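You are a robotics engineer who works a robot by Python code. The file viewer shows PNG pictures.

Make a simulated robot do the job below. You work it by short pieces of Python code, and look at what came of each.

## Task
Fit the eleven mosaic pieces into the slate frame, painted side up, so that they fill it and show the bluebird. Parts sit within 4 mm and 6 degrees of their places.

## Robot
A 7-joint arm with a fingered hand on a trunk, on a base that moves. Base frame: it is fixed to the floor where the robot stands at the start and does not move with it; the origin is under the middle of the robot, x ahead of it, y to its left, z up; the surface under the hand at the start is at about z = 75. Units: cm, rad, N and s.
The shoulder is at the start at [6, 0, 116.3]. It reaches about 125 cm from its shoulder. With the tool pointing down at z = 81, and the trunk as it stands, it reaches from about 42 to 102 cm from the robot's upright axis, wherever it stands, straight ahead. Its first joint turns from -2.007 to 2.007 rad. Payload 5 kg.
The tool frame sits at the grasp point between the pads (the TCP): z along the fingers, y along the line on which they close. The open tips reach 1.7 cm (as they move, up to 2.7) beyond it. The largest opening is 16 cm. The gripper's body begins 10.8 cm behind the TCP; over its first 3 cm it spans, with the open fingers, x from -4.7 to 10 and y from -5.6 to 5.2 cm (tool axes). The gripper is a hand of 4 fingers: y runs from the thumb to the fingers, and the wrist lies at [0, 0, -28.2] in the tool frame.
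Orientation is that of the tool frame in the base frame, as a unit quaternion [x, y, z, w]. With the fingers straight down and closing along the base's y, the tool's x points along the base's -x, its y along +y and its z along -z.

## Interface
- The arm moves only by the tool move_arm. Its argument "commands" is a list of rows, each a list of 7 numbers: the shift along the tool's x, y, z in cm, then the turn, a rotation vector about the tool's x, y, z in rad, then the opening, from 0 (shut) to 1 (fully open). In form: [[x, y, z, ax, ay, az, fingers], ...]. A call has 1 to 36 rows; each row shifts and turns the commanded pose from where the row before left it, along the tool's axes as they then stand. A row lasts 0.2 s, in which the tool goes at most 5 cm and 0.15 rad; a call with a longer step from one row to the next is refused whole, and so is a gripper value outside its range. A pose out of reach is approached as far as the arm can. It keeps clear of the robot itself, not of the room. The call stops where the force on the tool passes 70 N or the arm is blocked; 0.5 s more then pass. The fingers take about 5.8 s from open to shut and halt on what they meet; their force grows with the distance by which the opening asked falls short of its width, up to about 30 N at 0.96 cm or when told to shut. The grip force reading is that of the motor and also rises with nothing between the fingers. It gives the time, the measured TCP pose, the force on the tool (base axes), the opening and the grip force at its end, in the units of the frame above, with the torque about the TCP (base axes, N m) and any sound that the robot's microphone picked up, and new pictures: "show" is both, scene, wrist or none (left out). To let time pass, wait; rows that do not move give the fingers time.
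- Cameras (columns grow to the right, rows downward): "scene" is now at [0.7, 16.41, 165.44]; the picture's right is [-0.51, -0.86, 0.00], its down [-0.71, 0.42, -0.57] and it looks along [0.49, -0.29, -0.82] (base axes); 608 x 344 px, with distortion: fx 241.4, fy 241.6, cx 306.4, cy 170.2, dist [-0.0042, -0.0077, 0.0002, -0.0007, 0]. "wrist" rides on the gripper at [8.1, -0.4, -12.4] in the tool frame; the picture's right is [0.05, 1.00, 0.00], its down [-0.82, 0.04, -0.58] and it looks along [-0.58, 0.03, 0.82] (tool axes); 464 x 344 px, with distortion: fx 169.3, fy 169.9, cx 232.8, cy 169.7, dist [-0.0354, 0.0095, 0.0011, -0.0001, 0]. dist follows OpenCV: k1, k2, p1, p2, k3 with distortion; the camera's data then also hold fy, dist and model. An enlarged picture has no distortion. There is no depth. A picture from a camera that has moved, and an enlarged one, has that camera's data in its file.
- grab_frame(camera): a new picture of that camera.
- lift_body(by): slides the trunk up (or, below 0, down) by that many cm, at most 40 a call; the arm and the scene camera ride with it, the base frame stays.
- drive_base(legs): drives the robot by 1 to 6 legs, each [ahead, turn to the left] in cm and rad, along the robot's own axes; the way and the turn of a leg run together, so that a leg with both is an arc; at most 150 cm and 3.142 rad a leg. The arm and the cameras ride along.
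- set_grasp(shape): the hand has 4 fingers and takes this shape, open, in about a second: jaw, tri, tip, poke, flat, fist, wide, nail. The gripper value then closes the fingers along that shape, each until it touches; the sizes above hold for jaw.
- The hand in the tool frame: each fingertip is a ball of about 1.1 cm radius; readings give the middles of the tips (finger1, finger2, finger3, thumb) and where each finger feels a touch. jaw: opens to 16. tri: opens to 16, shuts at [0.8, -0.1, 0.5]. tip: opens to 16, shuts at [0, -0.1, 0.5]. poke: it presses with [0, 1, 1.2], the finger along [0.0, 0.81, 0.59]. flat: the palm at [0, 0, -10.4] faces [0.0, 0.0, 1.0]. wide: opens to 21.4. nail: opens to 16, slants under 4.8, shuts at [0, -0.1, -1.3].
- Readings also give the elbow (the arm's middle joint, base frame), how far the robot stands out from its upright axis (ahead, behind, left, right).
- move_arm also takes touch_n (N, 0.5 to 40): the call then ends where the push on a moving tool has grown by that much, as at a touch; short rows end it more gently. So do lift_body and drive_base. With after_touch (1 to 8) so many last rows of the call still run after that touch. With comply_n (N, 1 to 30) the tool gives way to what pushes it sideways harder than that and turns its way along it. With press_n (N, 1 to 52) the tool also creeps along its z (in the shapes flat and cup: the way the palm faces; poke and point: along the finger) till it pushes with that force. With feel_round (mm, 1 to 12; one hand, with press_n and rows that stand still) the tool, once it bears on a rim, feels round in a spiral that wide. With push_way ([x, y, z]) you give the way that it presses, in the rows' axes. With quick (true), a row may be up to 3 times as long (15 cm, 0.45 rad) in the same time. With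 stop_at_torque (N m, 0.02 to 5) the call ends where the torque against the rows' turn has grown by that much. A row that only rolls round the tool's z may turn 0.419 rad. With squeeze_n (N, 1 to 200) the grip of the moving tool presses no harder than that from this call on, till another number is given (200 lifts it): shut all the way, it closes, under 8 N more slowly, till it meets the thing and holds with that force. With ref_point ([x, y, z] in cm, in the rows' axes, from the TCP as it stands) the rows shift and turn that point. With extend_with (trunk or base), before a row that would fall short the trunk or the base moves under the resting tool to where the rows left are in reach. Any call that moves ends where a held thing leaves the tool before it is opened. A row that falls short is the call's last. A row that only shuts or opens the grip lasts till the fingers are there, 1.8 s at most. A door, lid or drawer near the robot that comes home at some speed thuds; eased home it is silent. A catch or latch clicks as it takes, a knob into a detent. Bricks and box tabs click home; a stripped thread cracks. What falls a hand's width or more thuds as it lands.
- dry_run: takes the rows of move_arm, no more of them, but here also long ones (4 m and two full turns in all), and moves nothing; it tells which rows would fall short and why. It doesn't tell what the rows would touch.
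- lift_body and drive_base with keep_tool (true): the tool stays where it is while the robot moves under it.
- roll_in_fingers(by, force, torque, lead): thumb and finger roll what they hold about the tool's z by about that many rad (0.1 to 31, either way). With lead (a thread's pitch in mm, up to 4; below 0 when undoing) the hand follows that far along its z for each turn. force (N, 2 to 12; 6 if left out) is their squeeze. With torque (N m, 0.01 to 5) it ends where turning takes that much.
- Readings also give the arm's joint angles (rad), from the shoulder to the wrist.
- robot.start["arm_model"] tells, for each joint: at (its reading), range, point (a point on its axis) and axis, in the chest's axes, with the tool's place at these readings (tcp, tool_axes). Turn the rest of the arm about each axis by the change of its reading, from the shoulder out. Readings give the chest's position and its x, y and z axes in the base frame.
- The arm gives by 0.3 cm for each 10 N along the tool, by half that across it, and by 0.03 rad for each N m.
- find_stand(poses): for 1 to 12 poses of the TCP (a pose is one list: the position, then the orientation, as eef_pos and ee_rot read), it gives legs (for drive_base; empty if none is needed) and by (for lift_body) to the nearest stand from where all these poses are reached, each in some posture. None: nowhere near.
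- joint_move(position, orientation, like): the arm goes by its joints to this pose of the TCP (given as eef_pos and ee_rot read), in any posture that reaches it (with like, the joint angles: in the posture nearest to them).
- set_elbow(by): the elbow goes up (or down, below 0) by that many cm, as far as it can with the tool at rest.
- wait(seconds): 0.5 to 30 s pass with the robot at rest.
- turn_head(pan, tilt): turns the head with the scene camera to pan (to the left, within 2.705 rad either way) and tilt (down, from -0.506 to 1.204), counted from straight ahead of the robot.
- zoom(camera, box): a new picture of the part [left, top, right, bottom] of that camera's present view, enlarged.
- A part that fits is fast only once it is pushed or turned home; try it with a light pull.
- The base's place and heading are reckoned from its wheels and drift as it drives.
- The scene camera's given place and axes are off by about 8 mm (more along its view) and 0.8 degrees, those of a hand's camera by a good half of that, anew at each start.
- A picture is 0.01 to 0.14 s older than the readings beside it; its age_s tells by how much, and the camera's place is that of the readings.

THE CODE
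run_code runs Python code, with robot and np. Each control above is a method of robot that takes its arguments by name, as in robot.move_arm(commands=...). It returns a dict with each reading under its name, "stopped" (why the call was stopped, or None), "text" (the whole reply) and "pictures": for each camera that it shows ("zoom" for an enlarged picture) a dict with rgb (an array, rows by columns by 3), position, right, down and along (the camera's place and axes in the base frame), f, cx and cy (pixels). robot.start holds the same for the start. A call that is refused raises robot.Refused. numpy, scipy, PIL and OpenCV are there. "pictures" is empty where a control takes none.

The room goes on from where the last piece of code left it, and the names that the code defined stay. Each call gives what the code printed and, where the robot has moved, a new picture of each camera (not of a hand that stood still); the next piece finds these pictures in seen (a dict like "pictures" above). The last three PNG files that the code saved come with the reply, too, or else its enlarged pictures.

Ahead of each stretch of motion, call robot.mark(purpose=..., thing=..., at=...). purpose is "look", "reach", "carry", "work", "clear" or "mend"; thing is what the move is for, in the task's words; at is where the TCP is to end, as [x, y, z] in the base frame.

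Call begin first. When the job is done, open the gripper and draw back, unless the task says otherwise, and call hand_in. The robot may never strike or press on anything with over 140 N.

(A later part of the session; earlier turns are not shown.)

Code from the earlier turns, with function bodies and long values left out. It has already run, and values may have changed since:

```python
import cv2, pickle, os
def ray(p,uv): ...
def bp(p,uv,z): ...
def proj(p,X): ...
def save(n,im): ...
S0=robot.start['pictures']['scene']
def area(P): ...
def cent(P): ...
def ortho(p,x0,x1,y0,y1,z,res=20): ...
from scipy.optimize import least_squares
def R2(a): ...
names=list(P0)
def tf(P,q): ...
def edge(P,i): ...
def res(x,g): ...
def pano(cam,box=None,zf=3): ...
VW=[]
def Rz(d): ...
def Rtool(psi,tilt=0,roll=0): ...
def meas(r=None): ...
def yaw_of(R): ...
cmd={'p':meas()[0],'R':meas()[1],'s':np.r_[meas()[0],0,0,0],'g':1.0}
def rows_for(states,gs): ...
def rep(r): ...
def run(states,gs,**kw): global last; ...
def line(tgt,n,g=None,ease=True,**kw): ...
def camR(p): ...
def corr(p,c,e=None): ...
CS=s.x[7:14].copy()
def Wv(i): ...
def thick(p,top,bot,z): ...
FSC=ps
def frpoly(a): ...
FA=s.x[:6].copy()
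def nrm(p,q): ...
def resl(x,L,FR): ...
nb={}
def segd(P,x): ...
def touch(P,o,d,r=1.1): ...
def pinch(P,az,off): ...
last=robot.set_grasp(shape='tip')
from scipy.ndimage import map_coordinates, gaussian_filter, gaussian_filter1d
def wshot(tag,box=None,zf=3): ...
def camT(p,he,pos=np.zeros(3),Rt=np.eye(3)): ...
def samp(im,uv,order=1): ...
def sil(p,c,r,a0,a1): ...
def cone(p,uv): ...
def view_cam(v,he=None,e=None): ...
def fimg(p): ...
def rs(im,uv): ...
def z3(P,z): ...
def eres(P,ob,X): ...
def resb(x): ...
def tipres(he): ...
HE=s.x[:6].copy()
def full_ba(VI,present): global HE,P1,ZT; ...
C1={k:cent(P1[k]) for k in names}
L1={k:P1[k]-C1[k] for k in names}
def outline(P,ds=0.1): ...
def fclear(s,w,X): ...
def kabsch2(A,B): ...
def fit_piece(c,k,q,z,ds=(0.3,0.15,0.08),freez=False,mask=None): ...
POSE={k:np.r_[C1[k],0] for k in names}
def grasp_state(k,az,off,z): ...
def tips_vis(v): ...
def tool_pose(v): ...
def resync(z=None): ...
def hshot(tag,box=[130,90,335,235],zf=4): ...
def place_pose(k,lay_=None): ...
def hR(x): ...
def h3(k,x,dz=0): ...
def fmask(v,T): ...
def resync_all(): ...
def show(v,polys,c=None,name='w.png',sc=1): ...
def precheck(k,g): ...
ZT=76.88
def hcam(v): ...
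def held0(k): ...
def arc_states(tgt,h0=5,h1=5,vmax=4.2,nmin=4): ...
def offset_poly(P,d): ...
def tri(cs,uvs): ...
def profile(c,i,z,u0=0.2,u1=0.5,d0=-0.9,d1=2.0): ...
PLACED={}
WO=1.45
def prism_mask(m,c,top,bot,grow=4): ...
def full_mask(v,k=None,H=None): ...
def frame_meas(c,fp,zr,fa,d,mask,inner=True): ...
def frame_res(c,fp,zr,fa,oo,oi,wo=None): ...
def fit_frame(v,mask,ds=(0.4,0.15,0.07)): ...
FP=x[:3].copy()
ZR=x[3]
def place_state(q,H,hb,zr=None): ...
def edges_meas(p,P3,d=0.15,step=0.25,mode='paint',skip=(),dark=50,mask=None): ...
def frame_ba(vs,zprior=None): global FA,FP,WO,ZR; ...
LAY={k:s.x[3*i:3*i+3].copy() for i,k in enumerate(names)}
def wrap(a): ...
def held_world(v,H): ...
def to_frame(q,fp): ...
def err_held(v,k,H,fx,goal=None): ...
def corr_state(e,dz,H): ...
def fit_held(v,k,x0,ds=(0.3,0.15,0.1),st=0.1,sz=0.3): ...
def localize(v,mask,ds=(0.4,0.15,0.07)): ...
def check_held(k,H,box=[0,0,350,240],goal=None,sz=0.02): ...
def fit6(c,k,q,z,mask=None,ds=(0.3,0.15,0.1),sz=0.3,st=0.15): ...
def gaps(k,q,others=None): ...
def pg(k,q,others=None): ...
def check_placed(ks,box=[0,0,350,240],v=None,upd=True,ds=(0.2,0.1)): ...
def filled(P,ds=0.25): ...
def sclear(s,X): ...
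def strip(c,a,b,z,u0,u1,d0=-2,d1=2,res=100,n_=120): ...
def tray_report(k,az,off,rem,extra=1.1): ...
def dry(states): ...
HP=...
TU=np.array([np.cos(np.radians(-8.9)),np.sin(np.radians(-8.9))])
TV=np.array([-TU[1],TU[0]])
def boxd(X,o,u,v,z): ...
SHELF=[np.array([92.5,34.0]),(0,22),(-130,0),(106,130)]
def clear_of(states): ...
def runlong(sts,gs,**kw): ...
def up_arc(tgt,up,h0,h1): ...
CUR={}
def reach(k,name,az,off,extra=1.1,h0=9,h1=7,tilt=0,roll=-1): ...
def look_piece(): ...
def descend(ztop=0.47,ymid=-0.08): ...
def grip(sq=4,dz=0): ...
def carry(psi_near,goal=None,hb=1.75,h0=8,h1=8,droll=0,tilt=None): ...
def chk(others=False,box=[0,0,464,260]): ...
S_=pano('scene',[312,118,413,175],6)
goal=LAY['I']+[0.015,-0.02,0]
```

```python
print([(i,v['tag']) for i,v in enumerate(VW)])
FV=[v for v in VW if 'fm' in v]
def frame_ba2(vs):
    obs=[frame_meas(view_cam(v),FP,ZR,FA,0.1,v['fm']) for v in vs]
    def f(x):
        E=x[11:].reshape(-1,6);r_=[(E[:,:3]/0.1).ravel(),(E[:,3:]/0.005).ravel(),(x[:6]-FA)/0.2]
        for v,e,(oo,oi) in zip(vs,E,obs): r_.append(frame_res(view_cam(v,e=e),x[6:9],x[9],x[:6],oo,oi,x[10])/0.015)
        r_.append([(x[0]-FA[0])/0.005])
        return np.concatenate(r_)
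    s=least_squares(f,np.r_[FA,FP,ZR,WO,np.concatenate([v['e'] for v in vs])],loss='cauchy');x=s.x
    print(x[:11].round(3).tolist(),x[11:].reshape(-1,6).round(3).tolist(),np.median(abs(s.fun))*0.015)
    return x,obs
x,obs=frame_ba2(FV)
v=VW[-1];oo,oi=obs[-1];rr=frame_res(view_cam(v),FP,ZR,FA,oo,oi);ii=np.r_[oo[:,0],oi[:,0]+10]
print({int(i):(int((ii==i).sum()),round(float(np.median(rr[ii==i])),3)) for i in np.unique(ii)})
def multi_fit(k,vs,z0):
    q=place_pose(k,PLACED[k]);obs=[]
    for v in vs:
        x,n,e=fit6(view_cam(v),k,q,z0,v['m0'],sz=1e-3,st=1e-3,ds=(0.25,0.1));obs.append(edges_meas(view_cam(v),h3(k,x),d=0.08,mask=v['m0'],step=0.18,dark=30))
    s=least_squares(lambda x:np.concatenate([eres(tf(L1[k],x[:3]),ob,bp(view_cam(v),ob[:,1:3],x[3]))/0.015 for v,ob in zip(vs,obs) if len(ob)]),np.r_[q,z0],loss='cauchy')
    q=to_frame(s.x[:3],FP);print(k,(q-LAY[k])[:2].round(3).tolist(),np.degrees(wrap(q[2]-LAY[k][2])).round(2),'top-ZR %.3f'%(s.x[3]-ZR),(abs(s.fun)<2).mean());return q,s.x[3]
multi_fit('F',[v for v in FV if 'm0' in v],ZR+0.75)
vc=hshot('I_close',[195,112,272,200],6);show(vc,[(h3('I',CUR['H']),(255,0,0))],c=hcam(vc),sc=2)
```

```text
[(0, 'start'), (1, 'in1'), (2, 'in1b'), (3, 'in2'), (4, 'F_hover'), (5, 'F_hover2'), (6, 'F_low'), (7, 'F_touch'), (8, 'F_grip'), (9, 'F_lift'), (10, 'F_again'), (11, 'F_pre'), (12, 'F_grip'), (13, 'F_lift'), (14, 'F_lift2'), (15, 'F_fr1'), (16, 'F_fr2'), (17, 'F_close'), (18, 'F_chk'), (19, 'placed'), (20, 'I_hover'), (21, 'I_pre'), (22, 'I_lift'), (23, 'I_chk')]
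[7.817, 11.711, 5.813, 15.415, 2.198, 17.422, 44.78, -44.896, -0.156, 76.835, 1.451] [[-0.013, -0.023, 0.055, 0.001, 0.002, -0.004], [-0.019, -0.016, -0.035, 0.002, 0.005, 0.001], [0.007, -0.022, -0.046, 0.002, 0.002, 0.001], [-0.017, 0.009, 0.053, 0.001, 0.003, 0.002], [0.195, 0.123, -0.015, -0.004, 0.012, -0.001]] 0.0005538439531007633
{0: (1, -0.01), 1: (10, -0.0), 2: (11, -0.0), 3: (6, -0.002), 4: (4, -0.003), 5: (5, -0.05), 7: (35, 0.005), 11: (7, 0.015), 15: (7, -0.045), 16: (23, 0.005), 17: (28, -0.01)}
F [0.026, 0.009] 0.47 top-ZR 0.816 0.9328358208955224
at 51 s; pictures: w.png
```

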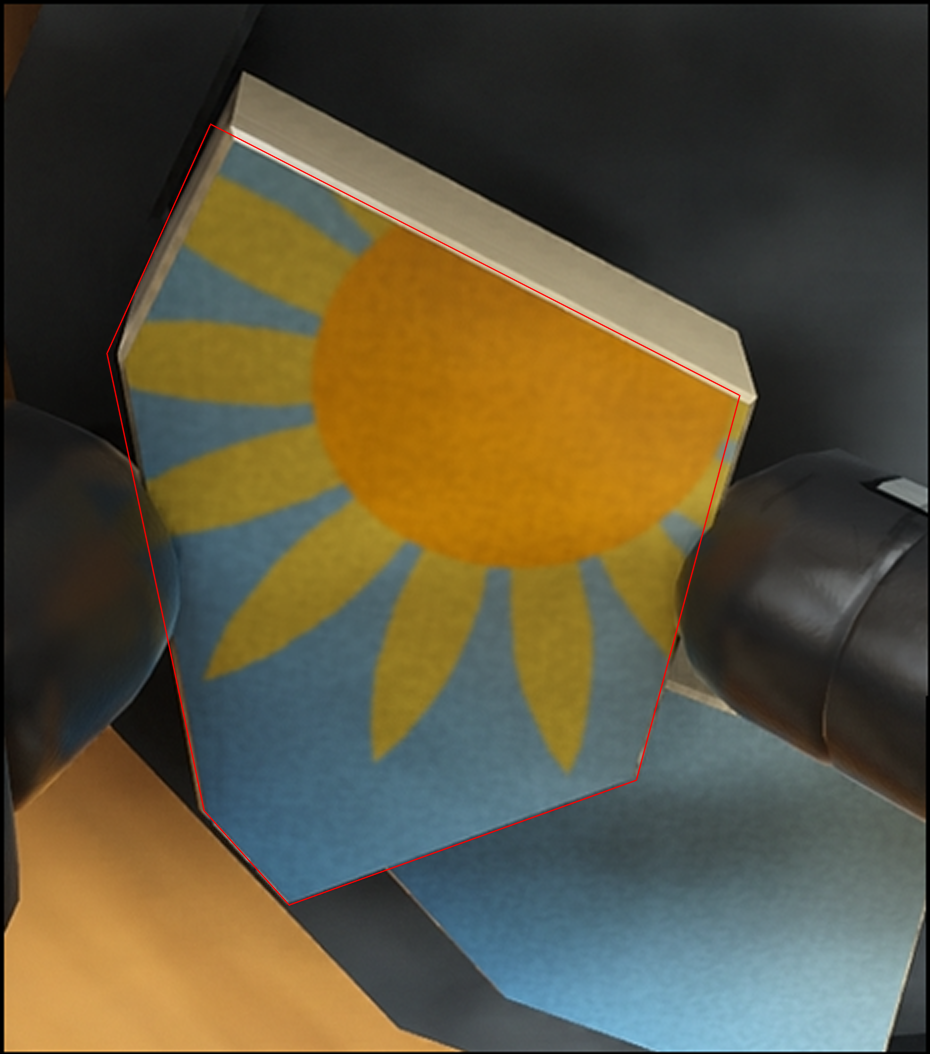

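```python
H1=np.r_[-0.132,-0.251,np.radians(134.04),-0.571,0.02,-0.01]
Hc=fit_held(vc,'I',H1,sz=0.02)
v1=VW[23];Hx=CUR['H'].copy();CUR['H']=Hc.copy();v2=chk(True)
def crop(v,polys,c,ctr,r=140,sc=3):
    u=proj(c,ctr)[0].astype(int);im=cv2.resize(v['rgb'][u[1]-r:u[1]+r,u[0]-r:u[0]+r],None,fx=sc,fy=sc,interpolation=cv2.INTER_CUBIC)
    for P,col in polys: cv2.polylines(im,[np.int32(((proj(c,P)-u+r+.5)*sc-.5)*16)],True,col,1,cv2.LINE_AA,4)
    return im
save('w.png',np.hstack([crop(v_,[(h3('I',H_),(255,0,0))],hcam(v_),[0,0,-0.5]) for v_,H_ in [(v1,Hx),(v2,CUR['H'])]]))
oo,oi=frame_meas(view_cam(v2),FP,ZR,FA,0.1,v2['fm']);rr=frame_res(view_cam(v2),FP,ZR,FA,oo,oi);ii=np.r_[oo[:,0],oi[:,0]+10]
print({int(i):(int((ii==i).sum()),round(float(np.median(rr[ii==i])),3)) for i in np.unique(ii)})
```

```text
I held xy [-0.124, -0.218] th 134.03 z -0.573 tilt [0.6 0.1] grow 0.000 inl 57 60
I held xy [-0.188, -0.301] th 135.60 z -0.570 tilt [ 4.4 -2. ] grow -0.023 inl 53 60
loc [ 0.23  0.14 -0.02] [-0.2   0.64 -0.06] 134 75 65 tcp [ 58.98 -50.05  79.7 ]
I err up 0.250 left 0.038 ang 1.43  bottom over floor 1.61
F off up 0.068 left 0.157 ang 0.41 inl 44/46 | free: dz -0.07 tilt [ 0.4 -0.3] 44/46
   gaps F rim2 0.08/0.03 rim3 -0.00/-0.02
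   gaps I rim3 -0.14/-0.16 rim4 -0.10/-0.22 rim5 -0.06/-0.10 F 0.01/-0.03
{0: (1, -0.01), 1: (10, -0.0), 2: (11, -0.0), 3: (6, -0.005), 4: (4, -0.005), 5: (6, -0.028), 7: (35, 0.005), 11: (7, 0.015), 15: (7, -0.045), 16: (23, 0.005), 17: (28, -0.005)}
at 51 s; pictures: w.png
```

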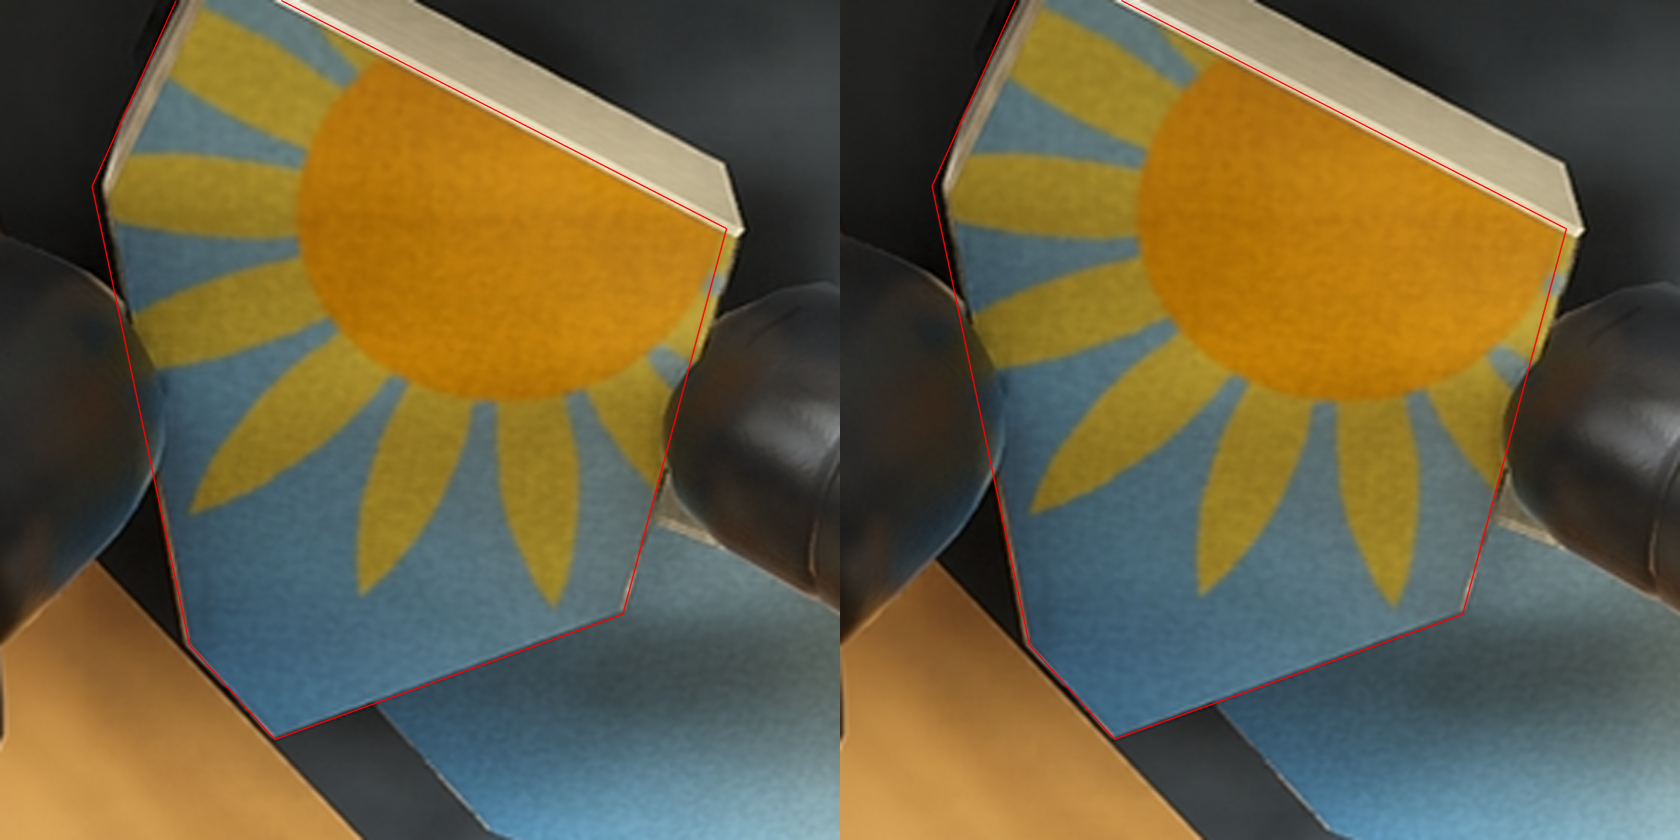

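```python
TH=1.3;TOP=0.8
TPL={}
def make_tpl(k,c,x,mask=None,res=60):
    r=4.2;u=(np.arange(int(2*r*res))+.5)/res-r;XX,YY=np.meshgrid(u,u,indexing='ij');G=np.c_[XX.ravel(),YY.ravel()]
    uv=proj(c,z3(G,0)@hR(x).T+[x[0],x[1],x[3]]).reshape(*XX.shape,2);im=rs(fimg(c),uv)
    P=L1[k];ins=np.all([(G-edge(P,i)[0])@nrm(*edge(P,i))[1]<-0.22 for i in range(len(P))],0).reshape(XX.shape)
    H_,W_=c['rgb'].shape[:2];ins&=(uv[...,0]>15)&(uv[...,1]>15)&(uv[...,0]<W_-15)&(uv[...,1]<H_-15)
    if mask is not None: ins&=rs(cv2.dilate(mask,np.ones((9,9),np.uint8)).astype(np.float32),uv)<0.01
    gx=gaussian_filter(im,(1.5,1.5,0),order=(1,0,0));gy=gaussian_filter(im,(1.5,1.5,0),order=(0,1,0))
    a=gaussian_filter((gx*gx).sum(2),2);b=gaussian_filter((gx*gy).sum(2),2);d=gaussian_filter((gy*gy).sum(2),2)
    mag=np.sqrt((gx*gx+gy*gy).sum(2));coh=np.sqrt((a-d)**2+4*b*b)/(a+d+1e-6);th=0.5*np.arctan2(2*b,a-d)
    sc=np.where(ins&(coh>0.85),mag,0);out=[];used=np.zeros(sc.shape,np.uint8)
    for idx in np.argsort(-sc.ravel()):
        i,j=np.unravel_index(idx,sc.shape)
        if sc[i,j]<5: break
        if used[i,j]: continue
        cv2.circle(used,(int(j),int(i)),8,1,-1);n=np.array([np.cos(th[i,j]),np.sin(th[i,j])]);cv=gx[i,j]*n[0]+gy[i,j]*n[1]
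        out.append(np.r_[u[i],u[j],n,cv/np.linalg.norm(cv)])
    TPL[k]=np.array(out).reshape(-1,7)
    if len(out):
        ob=tex_meas(c,k,x,0.04,mask);T=TPL[k][ob[:,0].astype(int)];T[:,:2]+=T[:,2:4]*ob[:,3:4];TPL[k]=T
    print('template',k,len(TPL[k]))
def tex_meas(c,k,x,d,mask):
    T=TPL.get(k,[]);out=[]
    if len(T)==0: return np.zeros((0,4))
    im=fimg(c);H_,W_=im.shape[:2];ds=np.arange(-d-0.06,d+0.06,0.005);ws=np.array([-0.04,-0.02,0,0.02,0.04]);R=hR(x)
    for i,t in enumerate(T):
        n=t[2:4];G=t[:2]+ws[:,None,None]*np.array([-n[1],n[0]])+ds[None,:,None]*n
        uv=proj(c,z3(G.reshape(-1,2),0)@R.T+[x[0],x[1],x[3]]).reshape(5,-1,2)
        if uv.min()<8 or uv[...,0].max()>W_-8 or uv[...,1].max()>H_-12: continue
        if mask is not None and mask[uv[2,:,1].astype(int),uv[2,:,0].astype(int)].any(): continue
        ppc=np.linalg.norm(uv[2,-1]-uv[2,0])/(ds[-1]-ds[0]);gr=gaussian_filter1d(rs(im,uv).mean(0),max(3,0.7/ppc/0.005),axis=0,order=1)/0.005/ppc;g=gr@t[4:7]
        j=12+np.argmax(g[12:-12])
        if j in (12,len(g)-13) or g[j]<5 or g[j]<0.6*np.linalg.norm(gr[j]): continue
        out.append((i,*uv[2,j],ds[j]))
    return np.array(out).reshape(-1,4)
def fitx(c,k,x0,mask=None,ds=(0.3,0.15,0.07),sz=0.3,st=0.1):
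    x0=np.array(x0,float);x=x0.copy()
    for d in ds:
        ot=tex_meas(c,k,x,d,mask);ob=edges_meas(c,h3(k,x),d=max(d,0.08),mask=mask,step=0.18,dark=30)
        if len(ob)+len(ot)<10: return x0,0,0
        se=0.015 if len(ot)<25 else 0.06
        rr=ray(c,np.vstack([ot[:,1:3],ob[:,1:3]]));T=TPL[k][ot[:,0].astype(int)] if len(ot) else np.zeros((0,7))
        def f(x):
            R=hR(x);o=(c['position']-[x[0],x[1],x[3]])@R;dd=rr@R;X=o-dd*(o[2]/dd[:,2])[:,None]
            return np.r_[((X[:len(ot),:2]-T[:,:2])*T[:,2:4]).sum(1)/0.012,(eres(L1[k],ob,X[len(ot):])-x[6])/se,((x[:6]-x0)/[0.3,0.3,0.1,sz,st,st]).repeat(16)/4,x[6]/0.015]
        s=least_squares(f,np.r_[x,0],loss='soft_l1' if d>0.2 else 'cauchy',x_scale=[1,1,.3,1,.3,.3,1]);x=s.x[:6]
    n=len(ot)+len(ob);return x,int((abs(s.fun[:n])<2).sum()),n
def fit6(c,k,q,z,mask=None,ds=(0.3,0.15,0.07),sz=0.3,st=0.15): return fitx(c,k,np.r_[q,z,0,0],mask,ds,sz,st)
def fit_held(v,k,x0,ds=(0.3,0.15,0.07),st=0.05,sz=0.3):
    v['T']=tips_vis(v);v['mask']=fmask(v,v['T']);x,n,e=fitx(hcam(v),k,x0,v['mask'],ds,sz,st)
    print(k,'held xy',x[:2].round(3).tolist(),'th %.2f z %.3f'%(np.degrees(x[2]),x[3]),'tilt',np.degrees(x[4:]).round(1),f'inl {n}/{e}');return x
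for k,vi in zip('ABCDEGHJK',[3,3,1,3,1,1,0,3,1]): make_tpl(k,view_cam(VW[vi]),np.r_[C1[k],0,76.9558,0,0])
make_tpl('I',hcam(vc),Hc,vc['mask'])
for vi in (21,22,23,25): fimg(VW[vi]);H=fit_held(VW[vi],'I',H1,sz=0.1)
for vi in (0,1,3,4): print(vi,fit6(view_cam(VW[vi]),'I',POSE['I'],76.9558,sz=1e-3,st=1e-3)[0][:3]-np.r_[C1['I'],0])
def err_held(v,k,H,fx,goal=None):
    w,Rw=held_world(v,H);wb=w.copy();wb[:2]-=0.7*Rw[:2,2];q=to_frame(wb,fx);goal=LAY[k] if goal is None else goal
    e=np.r_[q[:2]-goal[:2],wrap(q[2]-goal[2])];hb=w[3]-fx[3]-TOP
    print(k,'err up %.3f left %.3f ang %.2f  bottom over floor %.2f'%(e[0],e[1],np.degrees(e[2]),hb),'lean',np.degrees(Rw[:2,2]).round(1));return e,hb,q
def place_state(q,H,hb,zr=None):
    a=q[2]-H[2];a=np.radians(cmd['s'][3])+wrap(a-np.radians(cmd['s'][3]))
    return np.r_[q[:2]-R2(a)@H[:2],ZR+TOP+hb-H[3],np.degrees(a),cmd['s'][4:]]
def placed_mask(v,m):
    for kk,q in PLACED.items():
        P=tf(offset_poly(L1[kk],0.1),place_pose(kk,q));prism_mask(m,view_cam(v),z3(P,ZR+TOP),z3(P,ZR-0.1),6)
    return m
def loc2(v,m0):
    localize(v,placed_mask(v,m0.copy()),quiet=True);v['fm']=placed_mask(v,m0.copy());localize(v,v['fm'],ds=(0.12,0.07),e=v['e'])
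def localize(v,mask,ds=(0.45,0.2,0.07),e=None,quiet=False):
    e=np.zeros(6) if e is None else e
    for d in ds:
        oo,oi=frame_meas(view_cam(v,e=e),FP,ZR,FA,d,mask,inner=d<0.15)
        s=least_squares(lambda e:np.r_[frame_res(view_cam(v,e=e),FP,ZR,FA,oo,oi)/0.015,e/[.2,.2,.12,.005,.005,.01]],e,loss='soft_l1' if d>0.1 else 'cauchy');e=s.x
    v['e']=e
    if not quiet: print('loc',e[:3].round(2),np.degrees(e[3:]).round(2),int((abs(s.fun[:-6])<2).sum()),len(oo),len(oi),'tcp',tool_pose(v)[0])
def check_held(k,H,box=[0,0,350,240],goal=None,sz=0.03):
    v=hshot(k+'_chk',box);H=fit_held(v,k,H,ds=(0.2,0.07),sz=sz);v['m0']=full_mask(v,k,H);loc2(v,v['m0'])
    e,hb,q=err_held(v,k,H,np.r_[FP,ZR],goal);return v,H,e,hb,q
def check_placed(ks,box=[0,0,464,260],v=None,upd=True,ds=(0.25,0.12,0.07)):
    if v is None: v=hshot('placed',box);v['m0']=full_mask(v);loc2(v,v['m0'])
    c=view_cam(v);out={}
    for k in ks:
        x,n,e=fit6(c,k,place_pose(k,PLACED[k]),ZR+TOP,v['m0'],sz=1e-3,st=1e-3,ds=ds)
        if e==0: print(k,'not seen');continue
        y,n2,e2=fit6(c,k,x[:3],ZR+TOP,v['m0'],ds=(0.15,0.07))
        q=to_frame(x[:3],FP);out[k]=q
        print(k,'off up %.3f left %.3f ang %.2f'%(*(q-LAY[k])[:2],np.degrees(wrap(q[2]-LAY[k][2]))),f'inl {n}/{e}','| free: dz %.2f'%(y[3]-ZR-TOP),'tilt',np.degrees(y[4:]).round(1),f'{n2}/{e2}')
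        if upd and n>=40 and n>0.7*e: PLACED[k]=q
    if upd:
        for k in out: pg(k,PLACED[k])
    return v
PLACED['F']=LAY['F']+[0.03,0.005,np.radians(0.5)]
e,hb,q=err_held(v2,'I',H,np.r_[FP,ZR],CUR['goal']);CUR.update(H=H,e=e,hb=hb,q=q);pg('I',q);pg('I',CUR['goal'])
```

```text
template A 95
template B 159
template C 73
template D 147
template E 122
template G 150
template H 139
template J 111
template K 50
template I 135
I held xy [-0.138, -0.312] th 134.03 z -0.545 tilt [0.8 0. ] inl 217/217
I held xy [-0.132, -0.237] th 134.05 z -0.559 tilt [0.9 0.1] inl 194/194
I held xy [-0.124, -0.218] th 134.05 z -0.576 tilt [0.7 0.1] inl 196/196
I held xy [-0.126, -0.218] th 134.04 z -0.571 tilt [0.6 0.1] inl 196/196
0 [-0.09 -0.05 -0.  ]
1 [-0.01 -0.01 -0.  ]
3 [-0.01 -0.   -0.  ]
4 [-0.01  0.   -0.  ]
I err up 0.246 left 0.081 ang -0.19  bottom over floor 1.51 lean [ 1.3 -0.2]
   gaps I rim3 -0.20/-0.18 rim4 -0.14/-0.14 rim5 -0.01/0.01 F -0.01/0.04
   gaps I rim3 0.06/0.07 rim4 0.04/0.03 rim5 0.04/0.05 F 0.11/0.15
at 51 s; pictures: none, as the robot has not moved
```

```python
def lower(hb=0.55,gain=1.0,**kw):
    st=corr_state(CUR['e']*gain,hb-CUR['hb'],CUR['H']);s0=cmd['s'].copy();sts=[]
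    big=abs(hb-CUR['hb'])>0.35
    for u,w in (zip([0.0,0.05,0.25,0.55,0.85,1],[0.7,1,1,1,1,1]) if big else zip([0.5,1],[0.7,1])):
        s=s0+(st-s0)*w;s[2]=s0[2]+(st[2]-s0[2])*u;sts.append(s)
    r=run(sts,[0]*len(sts),**kw);print(r.get('touch'));return chk()
def release(extra=0.8):
    k=CUR['k'];st=cmd['s'].copy();robot.mark(purpose='clear',thing=CUR['name'],at=list(st[:3]))
    r=run([st],[(CUR['g']['w']+extra)/16]);print(r.get('touch'));PLACED[k]=CUR['q'].copy()
    v=check_placed([k]+[kk for kk in PLACED if kk in [nb.get((k,i)) for i in range(7)]]);show(v,[],sc=0.8);return v
v=lower(0.55)
```

```text
t 52.4 p [ 58.61 -50.16  78.83] yaw 45.18 zax [-0.88  0.63] F [0.3, -0.5, -0.1] w 3.56 ff 2.9 stop None j7 -2.601
[None, [0.01, 2.03, 0.74], None, [0.1, -2.17, 0.69]]
I held xy [-0.127, -0.217] th 134.04 z -0.572 tilt [0.6 0.2] inl 194/194
loc [ 0.06 -0.02 -0.04] [-0.06  0.17 -0.03] 123 79 46 tcp [ 58.58 -50.16  78.82]
I err up -0.121 left -0.082 ang 0.19  bottom over floor 0.62 lean [ 0.8 -0.2]
   gaps I rim3 0.18/0.19 rim4 0.12/0.09 rim5 0.02/0.03 F 0.21/0.24
at 52 s; pictures: scene, wrist, w.png
```

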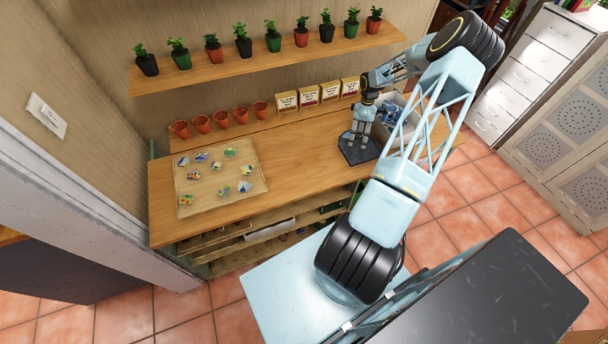

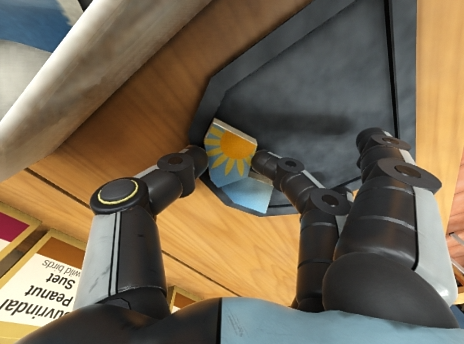

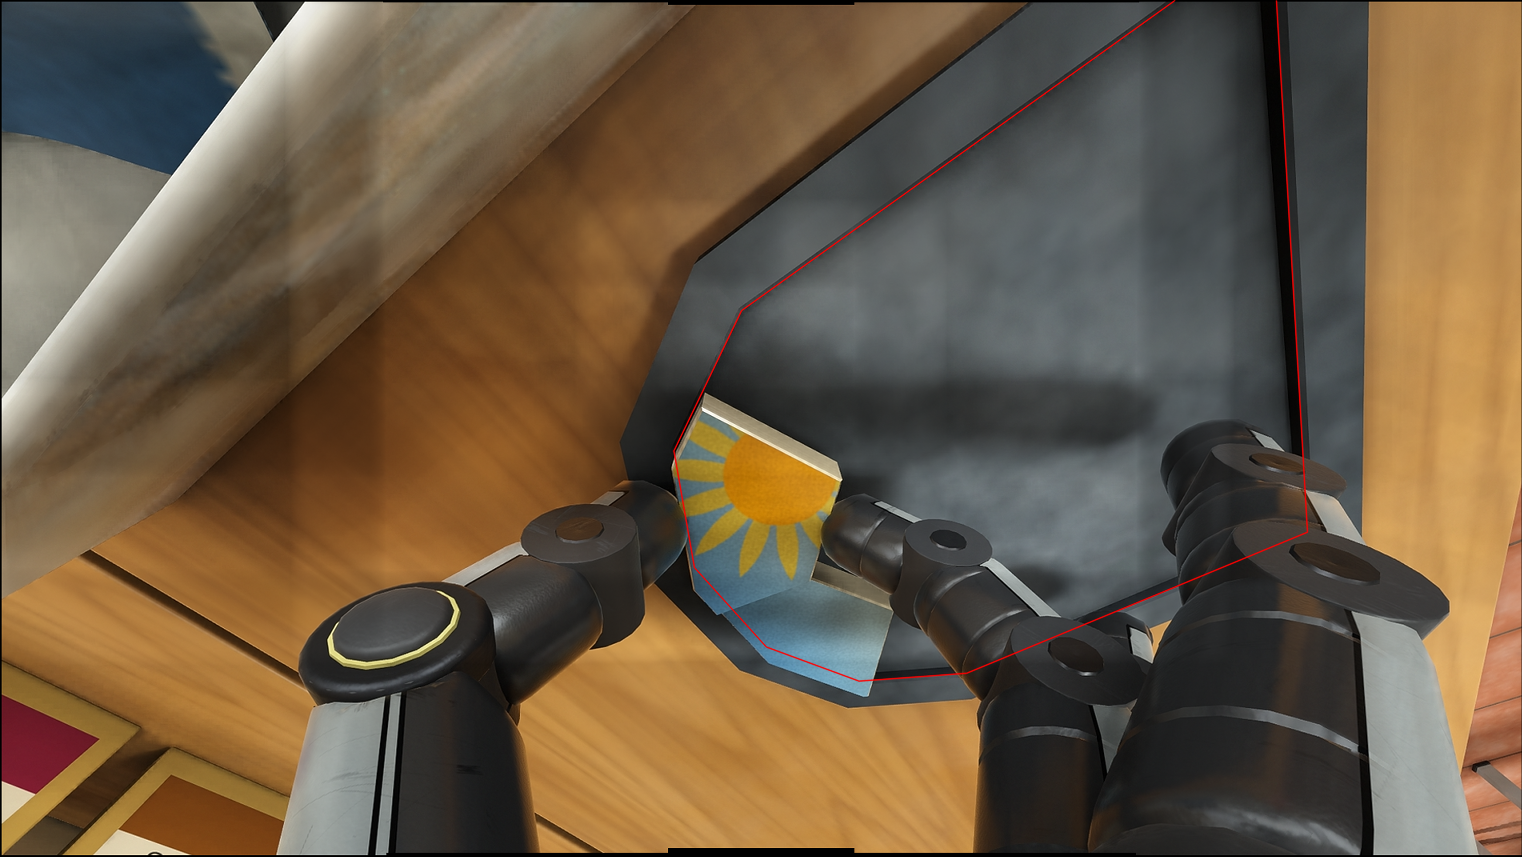

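```python
v=lower(0.42,0.9)
def good(tol=0.07,mg=-0.05):
    return np.linalg.norm(CUR['e'][:2])<tol and min(min(g) for n,g in gaps(CUR['k'],CUR['q']))>mg
if good(): v=release()
```

```text
t 52.9 p [ 58.65 -50.24  78.52] yaw 45.18 zax [-0.88  0.63] F [-0.9, -1.4, 0.6] w 3.56 ff 2.9 stop None j7 -2.597
[None, [0.12, 1.97, 0.7], None, [0.01, -2.59, 0.97]]
I held xy [-0.127, -0.216] th 134.04 z -0.571 tilt [0.6 0.2] inl 193/193
loc [0.05 0.04 0.1 ] [-0.07  0.17  0.06] 121 76 47 tcp [ 58.64 -50.1   78.71]
I err up -0.066 left -0.022 ang 0.20  bottom over floor 0.51 lean [ 0.8 -0.2]
   gaps I rim3 0.13/0.13 rim4 0.10/0.07 rim5 0.05/0.05 F 0.14/0.17
t 54.4 p [ 58.65 -50.21  78.48] yaw 45.18 zax [-0.82  0.78] F [-0.2, -0.1, 0.2] w 4.71 ff 0.0 stop None j7 -2.597
None
loc [0.13 0.13 0.03] [-0.33  0.54  0.14] 112 64 57 tcp [ 58.73 -50.    78.62]
I off up -0.098 left 0.045 ang 0.18 inl 218/218 | free: dz -0.05 tilt [-0.   0.8] 218/218
F off up 0.029 left -0.011 ang 0.47 inl 74/88 | free: dz 0.06 tilt [ 0.5 -0. ] 79/88
   gaps I rim3 0.17/0.18 rim4 0.18/0.15 rim5 0.15/0.15 F 0.04/0.07
   gaps F rim2 0.08/0.04 rim3 0.03/0.02 I 0.07/0.05
at 54 s; pictures: scene, wrist, w.png
```

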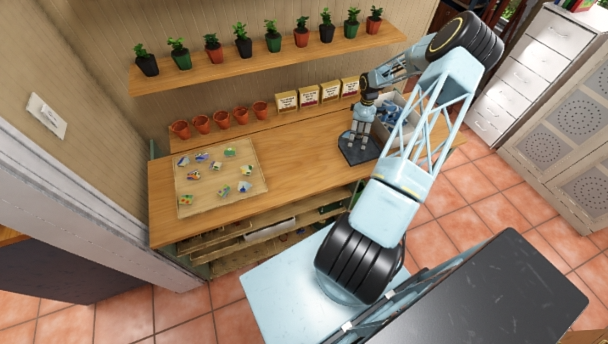

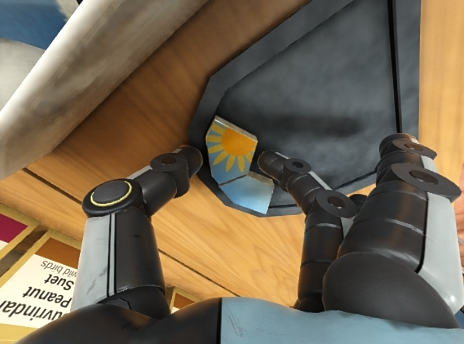

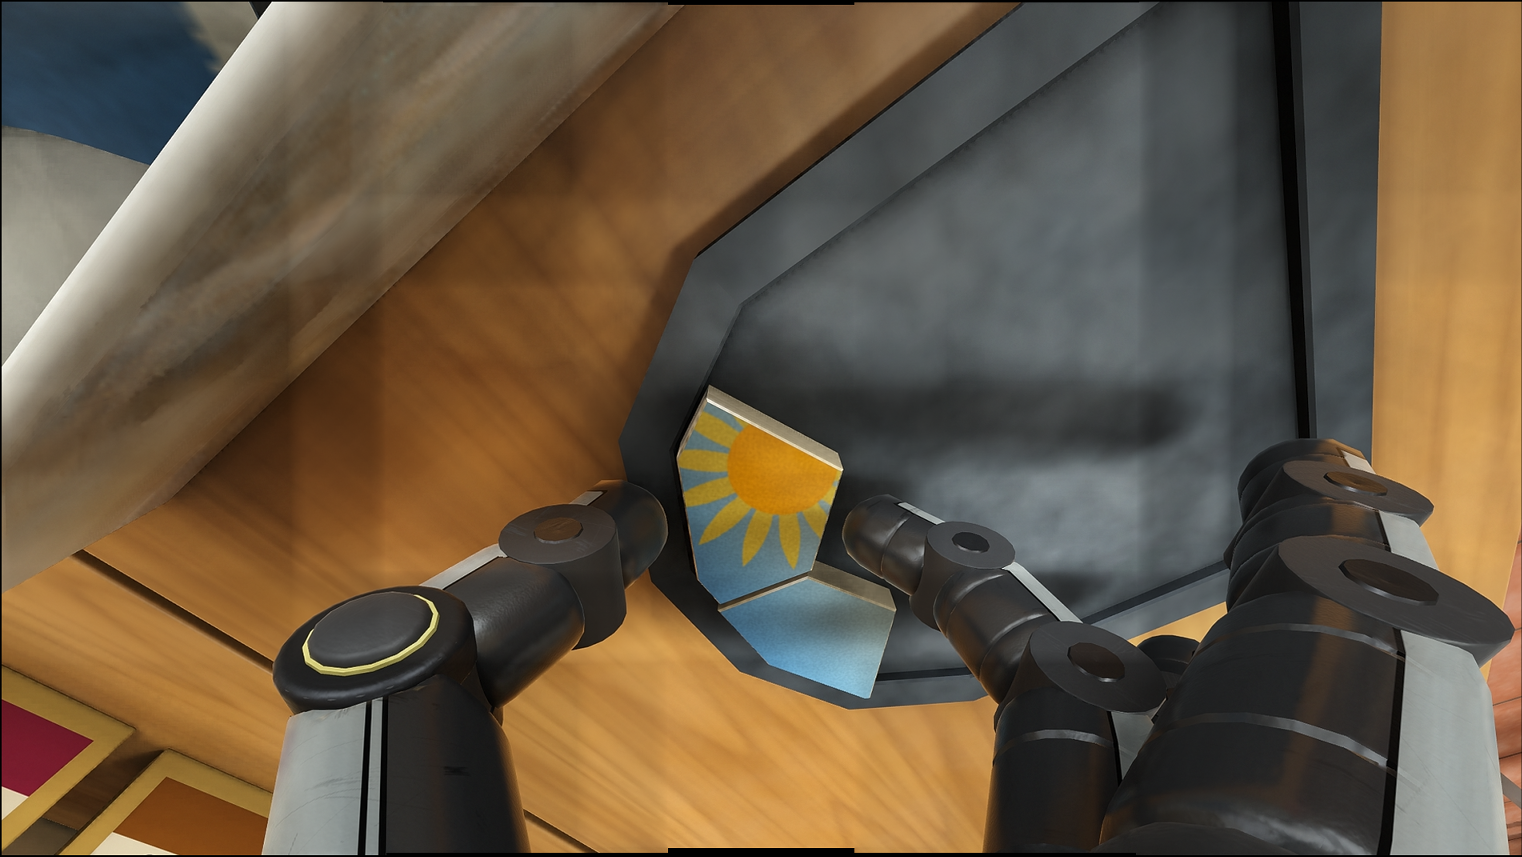

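```python
def push(v,k,fi,dist,az=None,dz=0,pen=0.12,side=0.0):
    tp,Rt=tool_pose(v);T=v['T'][fi];r_=[1.02,1.24][fi]-pen;c=tp+Rt@T+[0,0,dz]
    d=Rt[:,1]*[1,1,0]*(-1 if fi==0 else 1) if az is None else np.array([np.cos(np.radians(az)),np.sin(np.radians(az)),0]);d/=np.linalg.norm(d)
    sd=side*np.array([-d[1],d[0],0]);c=c+sd
    X=z3(outline(tf(offset_poly(L1[k],0.055),place_pose(k,PLACED[k])),0.02),min(ZR+TOP-0.055,c[2]))
    t=0
    while np.linalg.norm(X-c-t*d,axis=1).min()>r_ and t<3: t+=0.005
    print('to contact %.2f'%t);assert t<2.9
    s0=cmd['s'].copy();mv=d*(t+dist)
    sts=[s0+np.r_[mv*u+(sd+[0,0,dz])*w,0,0,0] for u,w in [(0.35,0.8),(0.65,1),(0.87,1),(1,1)]];cl=clear_of(sts);print(cl);assert min(cl.values())>0
    robot.mark(purpose='work',thing=CUR['name'] if k==CUR['k'] else 'mosaic piece in the slate frame',at=list(sts[-1][:3]))
    r=run(sts,[cmd['g']]*4);print(r.get('touch'));CUR['back']=-d*0.3
    v=check_placed([k]+[kk for kk in PLACED if kk in [nb.get((k,i)) for i in range(7)]]);show(v,[],sc=0.8);return v
v=push(v,'I',0,0.17,dz=0.05)
```

```text
to contact 0.72
{'bin': 4.4, 'shelf': 13.4}
t 55.5 p [ 59.39 -50.72  78.54] yaw 45.18 zax [-0.82  0.78] F [-0.4, 0.3, -0.5] w 4.93 ff 0.0 stop None j7 -2.609
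[None, [0.15, 2.74, 1.26], None, None]
loc [ 0.02  0.04 -0.03] [-0.13  0.14  0.07] 113 79 34 tcp [ 59.3  -50.66  78.61]
I off up -0.006 left -0.105 ang -0.48 inl 207/207 | free: dz -0.02 tilt [0.2 0.3] 207/207
F off up 0.024 left 0.016 ang 0.72 inl 72/83 | free: dz -0.05 tilt [0.6 0.5] 74/83
   gaps I rim3 0.06/0.08 rim4 0.00/0.02 rim5 -0.02/0.00 F 0.19/0.27
   gaps F rim2 0.08/0.03 rim3 0.03/0.01 I 0.27/0.20
at 55 s; pictures: scene, wrist, w.png
```

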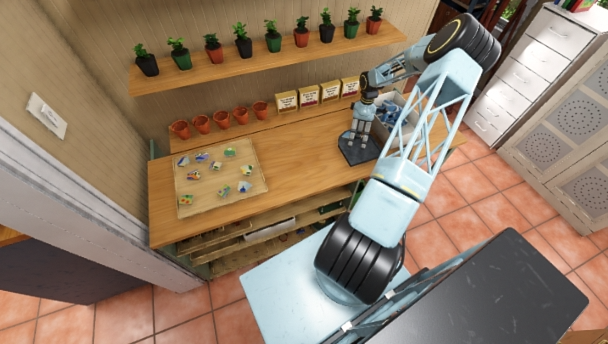

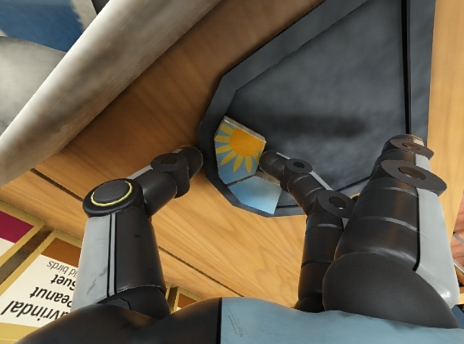

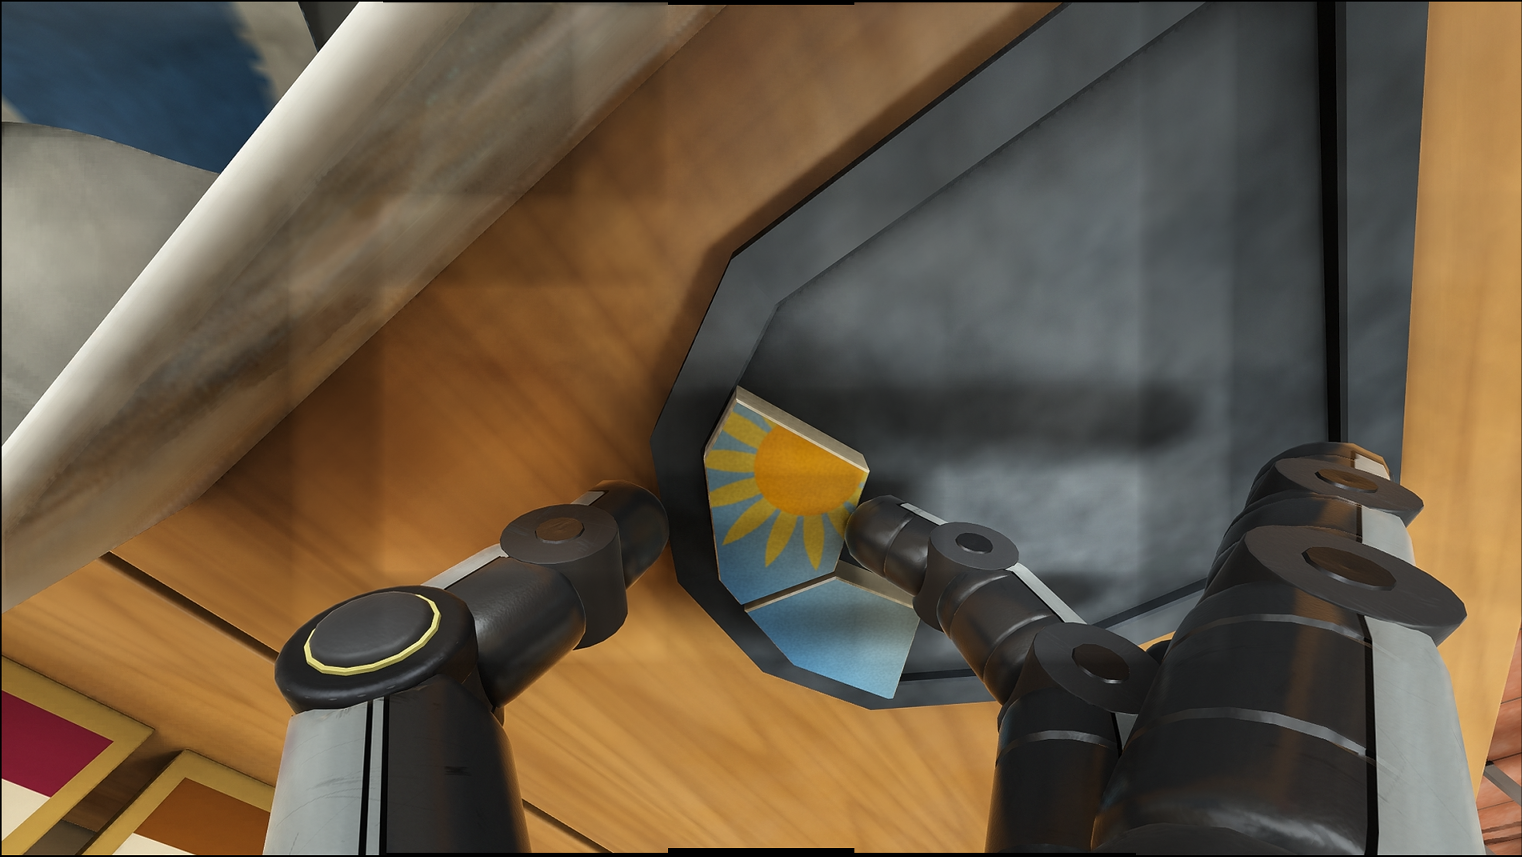

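```python
def fr2(X): return np.c_[(X[:,:2]-FP[:2])@R2(FP[2]),X[:,2]]
c=view_cam(v)
for zz in (82.5,83,83.5,84):
    print(zz,'now',fr2(bp(c,np.array([(0,381),(358,2)])/0.8,zz))[:,:2].ravel(),'fr1',fr2(bp(view_cam(VW[15]),[(700,936),(950,1024)],zz))[:,:2].ravel())
print('bottom',fr2(bp(c,np.array([(300,430),(735,5)])/0.8,75.3))[:,:2].ravel(),fr2(bp(view_cam(VW[18]),[(310,768),(800,935)],75.3))[:,:2].ravel(),fr2(c['position'][None]))
vb=hshot('bin',[0,0,155,115],3)
for vi in (15,20,4):
    pc=camT(VW[vi],HE);uv={15:(490,782),20:(None,None),4:(441,797)}[vi]
    if uv[0]:
        for x_ in (1.4,1.7): d=ray(pc,uv)[0];print(vi,pc['position']+d*(x_-pc['position'][0])/d[0])
pc=camT(VW[15],HE)
for uv,x_ in [((372,830),1.4),((388,885),0.8),((320,1230),0.8)]:
    d=ray(pc,uv)[0];print(uv,pc['position']+d*(x_-pc['position'][0])/d[0])
save('w.png',cv2.resize(vb['rgb'],None,fx=2,fy=2))
uv=proj(S0,[55,-52,84])[0];h=pano('scene',[uv[0]-50,uv[1]-28,uv[0]+50,uv[1]+28],6);save('h.png',cv2.resize(h['rgb'],None,fx=2,fy=2,interpolation=cv2.INTER_CUBIC))
```

```text
82.5 now [ 21.68 -14.33  13.6  -13.93] fr1 [ 15.3  -14.85  27.87 -14.97]
83 now [ 21.03 -14.09  13.44 -13.71] fr1 [ 15.15 -14.11  27.35 -14.23]
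83.5 now [ 20.39 -13.85  13.28 -13.5 ] fr1 [ 15.   -13.37  26.84 -13.48]
84 now [ 19.75 -13.61  13.12 -13.28] fr1 [ 14.85 -12.62  26.33 -12.74]
bottom [ 25.46 -12.46   9.5  -12.88] [  2.48 -12.73  18.39 -12.36] [[ 10.93 -10.33  90.88]]
15 [ 1.4  -6.43 -5.24]
15 [ 1.7  -6.15 -5.55]
4 [ 1.4  -6.88 -5.58]
4 [ 1.7  -6.59 -5.88]
(372, 830) [ 1.4  -7.38 -6.19]
(388, 885) [ 0.8  -7.18 -6.56]
(320, 1230) [  0.8   -5.37 -10.16]
at 55 s; pictures: w.png, h.png
```

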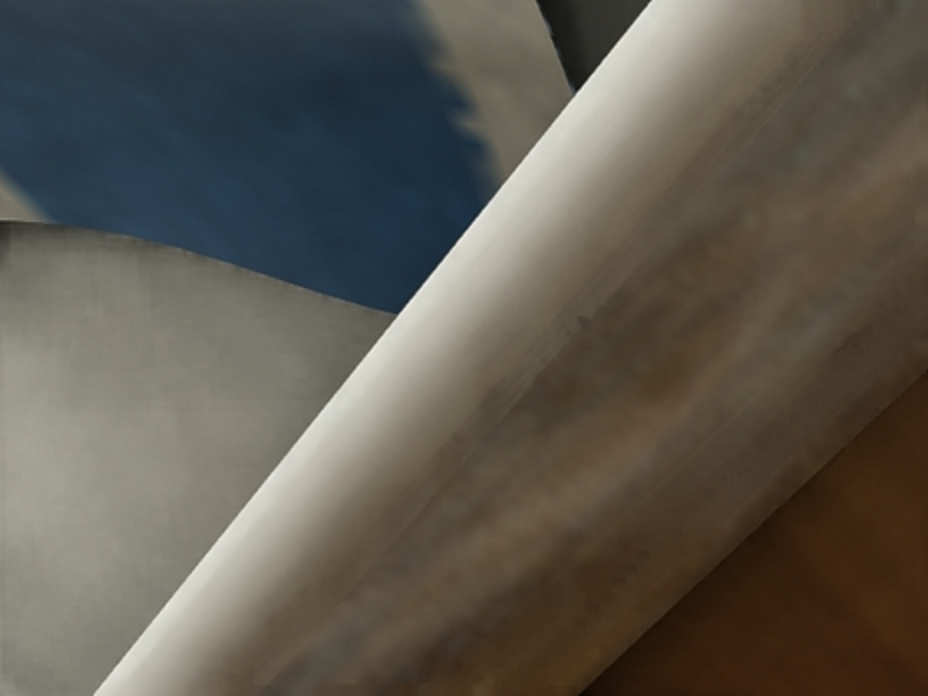

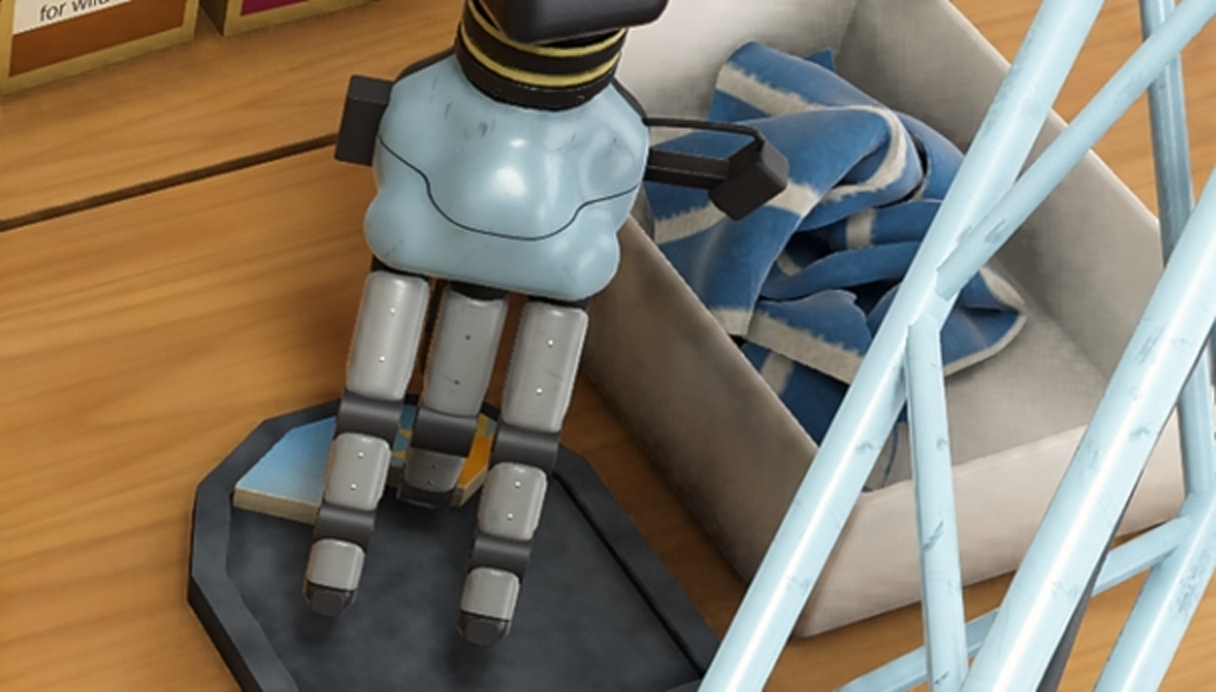

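```python
BINO=tf(np.array([[1.2,-12.85]]),FP)[0]
def clear_of(states,w=None):
    w=max(last['gripper_width'],cmd['g']*16) if w is None else w
    yb=-(w/2+1.45);u=(-3.24-yb)/1.02;kn=np.array([-6.3-0.44*u,-5.4-0.3*u]);dp=np.array([-4.2-0.75*u,-2.0-0.1*u])
    hp=np.vstack([HP[[0,1,2,3,4,5,8,9,10,11,12,13,14]]]+[[(x_,*(kn+(dp-kn)*t),1.4 if t==0 else 1.3) for t in np.linspace(0,1,9)] for x_ in (-0.9,0.9)])
    o={'bin':99,'shelf':99};S=[np.array(states[0])]+list(states)
    for a,b in zip(S[:-1],S[1:]):
        for u in (0.33,0.67,1):
            s=a+(np.array(b)-a)*u;X=hp[:,:3]@Rtool(*s[3:]).T+s[:3]
            o['bin']=min(o['bin'],(boxd(X,BINO,(0,29.6),(-24,0),(75,83.4))-hp[:,3]).min())
            o['shelf']=min(o['shelf'],(boxd(X,*SHELF)-hp[:,3]).min())
    return {k:round(float(v),2) for k,v in o.items()}
def sclear(s,X,n=3):
    Y=(X-s[:3])@Rtool(*s[3:])
    return min(np.linalg.norm(Y-[x_,y_,z_],axis=1).min() for x_ in (3,-3) for y_,z_ in [(12,-1.1),(11,-0.4),(10.7,-0.2),(10,0.24)][:n])-1.15
def frame_report(k,az,off,roll,z=78.7,placed=None):
    g=pinch(L1[k],np.radians(az),off);q=place_pose(k);a=np.radians(az)+q[2];d=np.array([np.cos(a),np.sin(a)])
    s=np.r_[tf(g['mid'][None],q)[0]+(0.12+1.5*np.radians(roll+1))*d,z,np.degrees(a)-90,0,roll]
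    ob={kk:z3(filled(tf(offset_poly(L1[kk],0.055),place_pose(kk))),ZR+TOP) for kk in (placed or PLACED) if kk!=k}
    ob['rim']=z3(np.vstack([outline(offset_poly(tf(frpoly(FA),FP),d_)) for d_ in np.arange(0.1,1.46,0.15)]),ZR)
    print(k,az,'roll',roll,'z',z,'psi %.0f'%s[3],'bin',clear_of([s],g['w']-0.4)['bin'],clear_of([s],g['w']+0.6)['bin'],'tips',{kk:fclear(s,g['w']-0.4,X).round(2).tolist() for kk,X in ob.items() if fclear(s,g['w']-0.4,X).min()<0.3},'side',{kk:round(float(sclear(s,X)),2) for kk,X in ob.items() if sclear(s,X)<0.3})
rem=[k for k in names if k not in PLACED]
for az,off in [(144,-0.15),(148,-0.05),(150,0)]:
    tray_report('G',az,off,rem)
    for roll,z_ in [(-1,78.7),(2,78.6),(3,78.55),(3,78.8)]: frame_report('G',az,off,roll,z_)
for roll,z_ in [(-1,78.7),(2,78.6),(3,78.6)]: frame_report('B',82,-0.15,roll,z_,'FIGKAJHC')
```

```text
G 144 -0.15 ['A', 'rim'] w 4.83 a 5 com 0.06 m 0.91 skew 0 {} {'K': -0.05}
G 144 roll -1 z 78.7 psi -14 bin -0.17 -0.24 tips {'rim': [4.66, 0.18]} side {}
G 144 roll 2 z 78.6 psi -14 bin 0.27 0.2 tips {'I': [0.26, 2.81], 'rim': [4.64, 0.27]} side {'F': -0.32}
G 144 roll 3 z 78.55 psi -14 bin 0.41 0.34 tips {'I': [0.25, 2.79], 'rim': [4.63, 0.29]} side {'F': -0.54}
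G 144 roll 3 z 78.8 psi -14 bin 0.56 0.47 tips {} side {'F': -0.31}
G 148 -0.05 ['A', 'rim'] w 4.87 a 11 com 0.03 m 1.22 skew 2 {'K': 0.35} {}
G 148 roll -1 z 78.7 psi -10 bin -0.11 -0.19 tips {'rim': [4.87, 0.18]} side {}
G 148 roll 2 z 78.6 psi -10 bin 0.33 0.26 tips {'rim': [4.85, 0.27]} side {'F': 0.17}
G 148 roll 3 z 78.55 psi -10 bin 0.47 0.39 tips {'rim': [4.85, 0.29]} side {'F': 0.06}
G 148 roll 3 z 78.8 psi -10 bin 0.61 0.53 tips {} side {'F': 0.19}
G 150 0 ['A', 'rim'] w 4.90 a 14 com 0.08 m 1.16 skew 3 {'K': 0.33} {'K': 0.15}
G 150 roll -1 z 78.7 psi -8 bin -0.11 -0.18 tips {'rim': [4.97, 0.18]} side {}
G 150 roll 2 z 78.6 psi -8 bin 0.33 0.26 tips {'rim': [4.96, 0.27]} side {}
G 150 roll 3 z 78.55 psi -8 bin 0.47 0.4 tips {'rim': [4.95, 0.29]} side {}
G 150 roll 3 z 78.8 psi -8 bin 0.62 0.54 tips {} side {}
B 82 roll -1 z 78.7 psi -16 bin 0.2 0.12 tips {'rim': [5.86, 0.17]} side {}
B 82 roll 2 z 78.6 psi -16 bin 0.65 0.58 tips {'rim': [5.81, 0.29]} side {'K': -0.35, 'H': -0.32}
B 82 roll 3 z 78.6 psi -16 bin 0.82 0.74 tips {} side {'K': -0.53, 'H': -0.5}
at 55 s; pictures: none, as the robot has not moved
```

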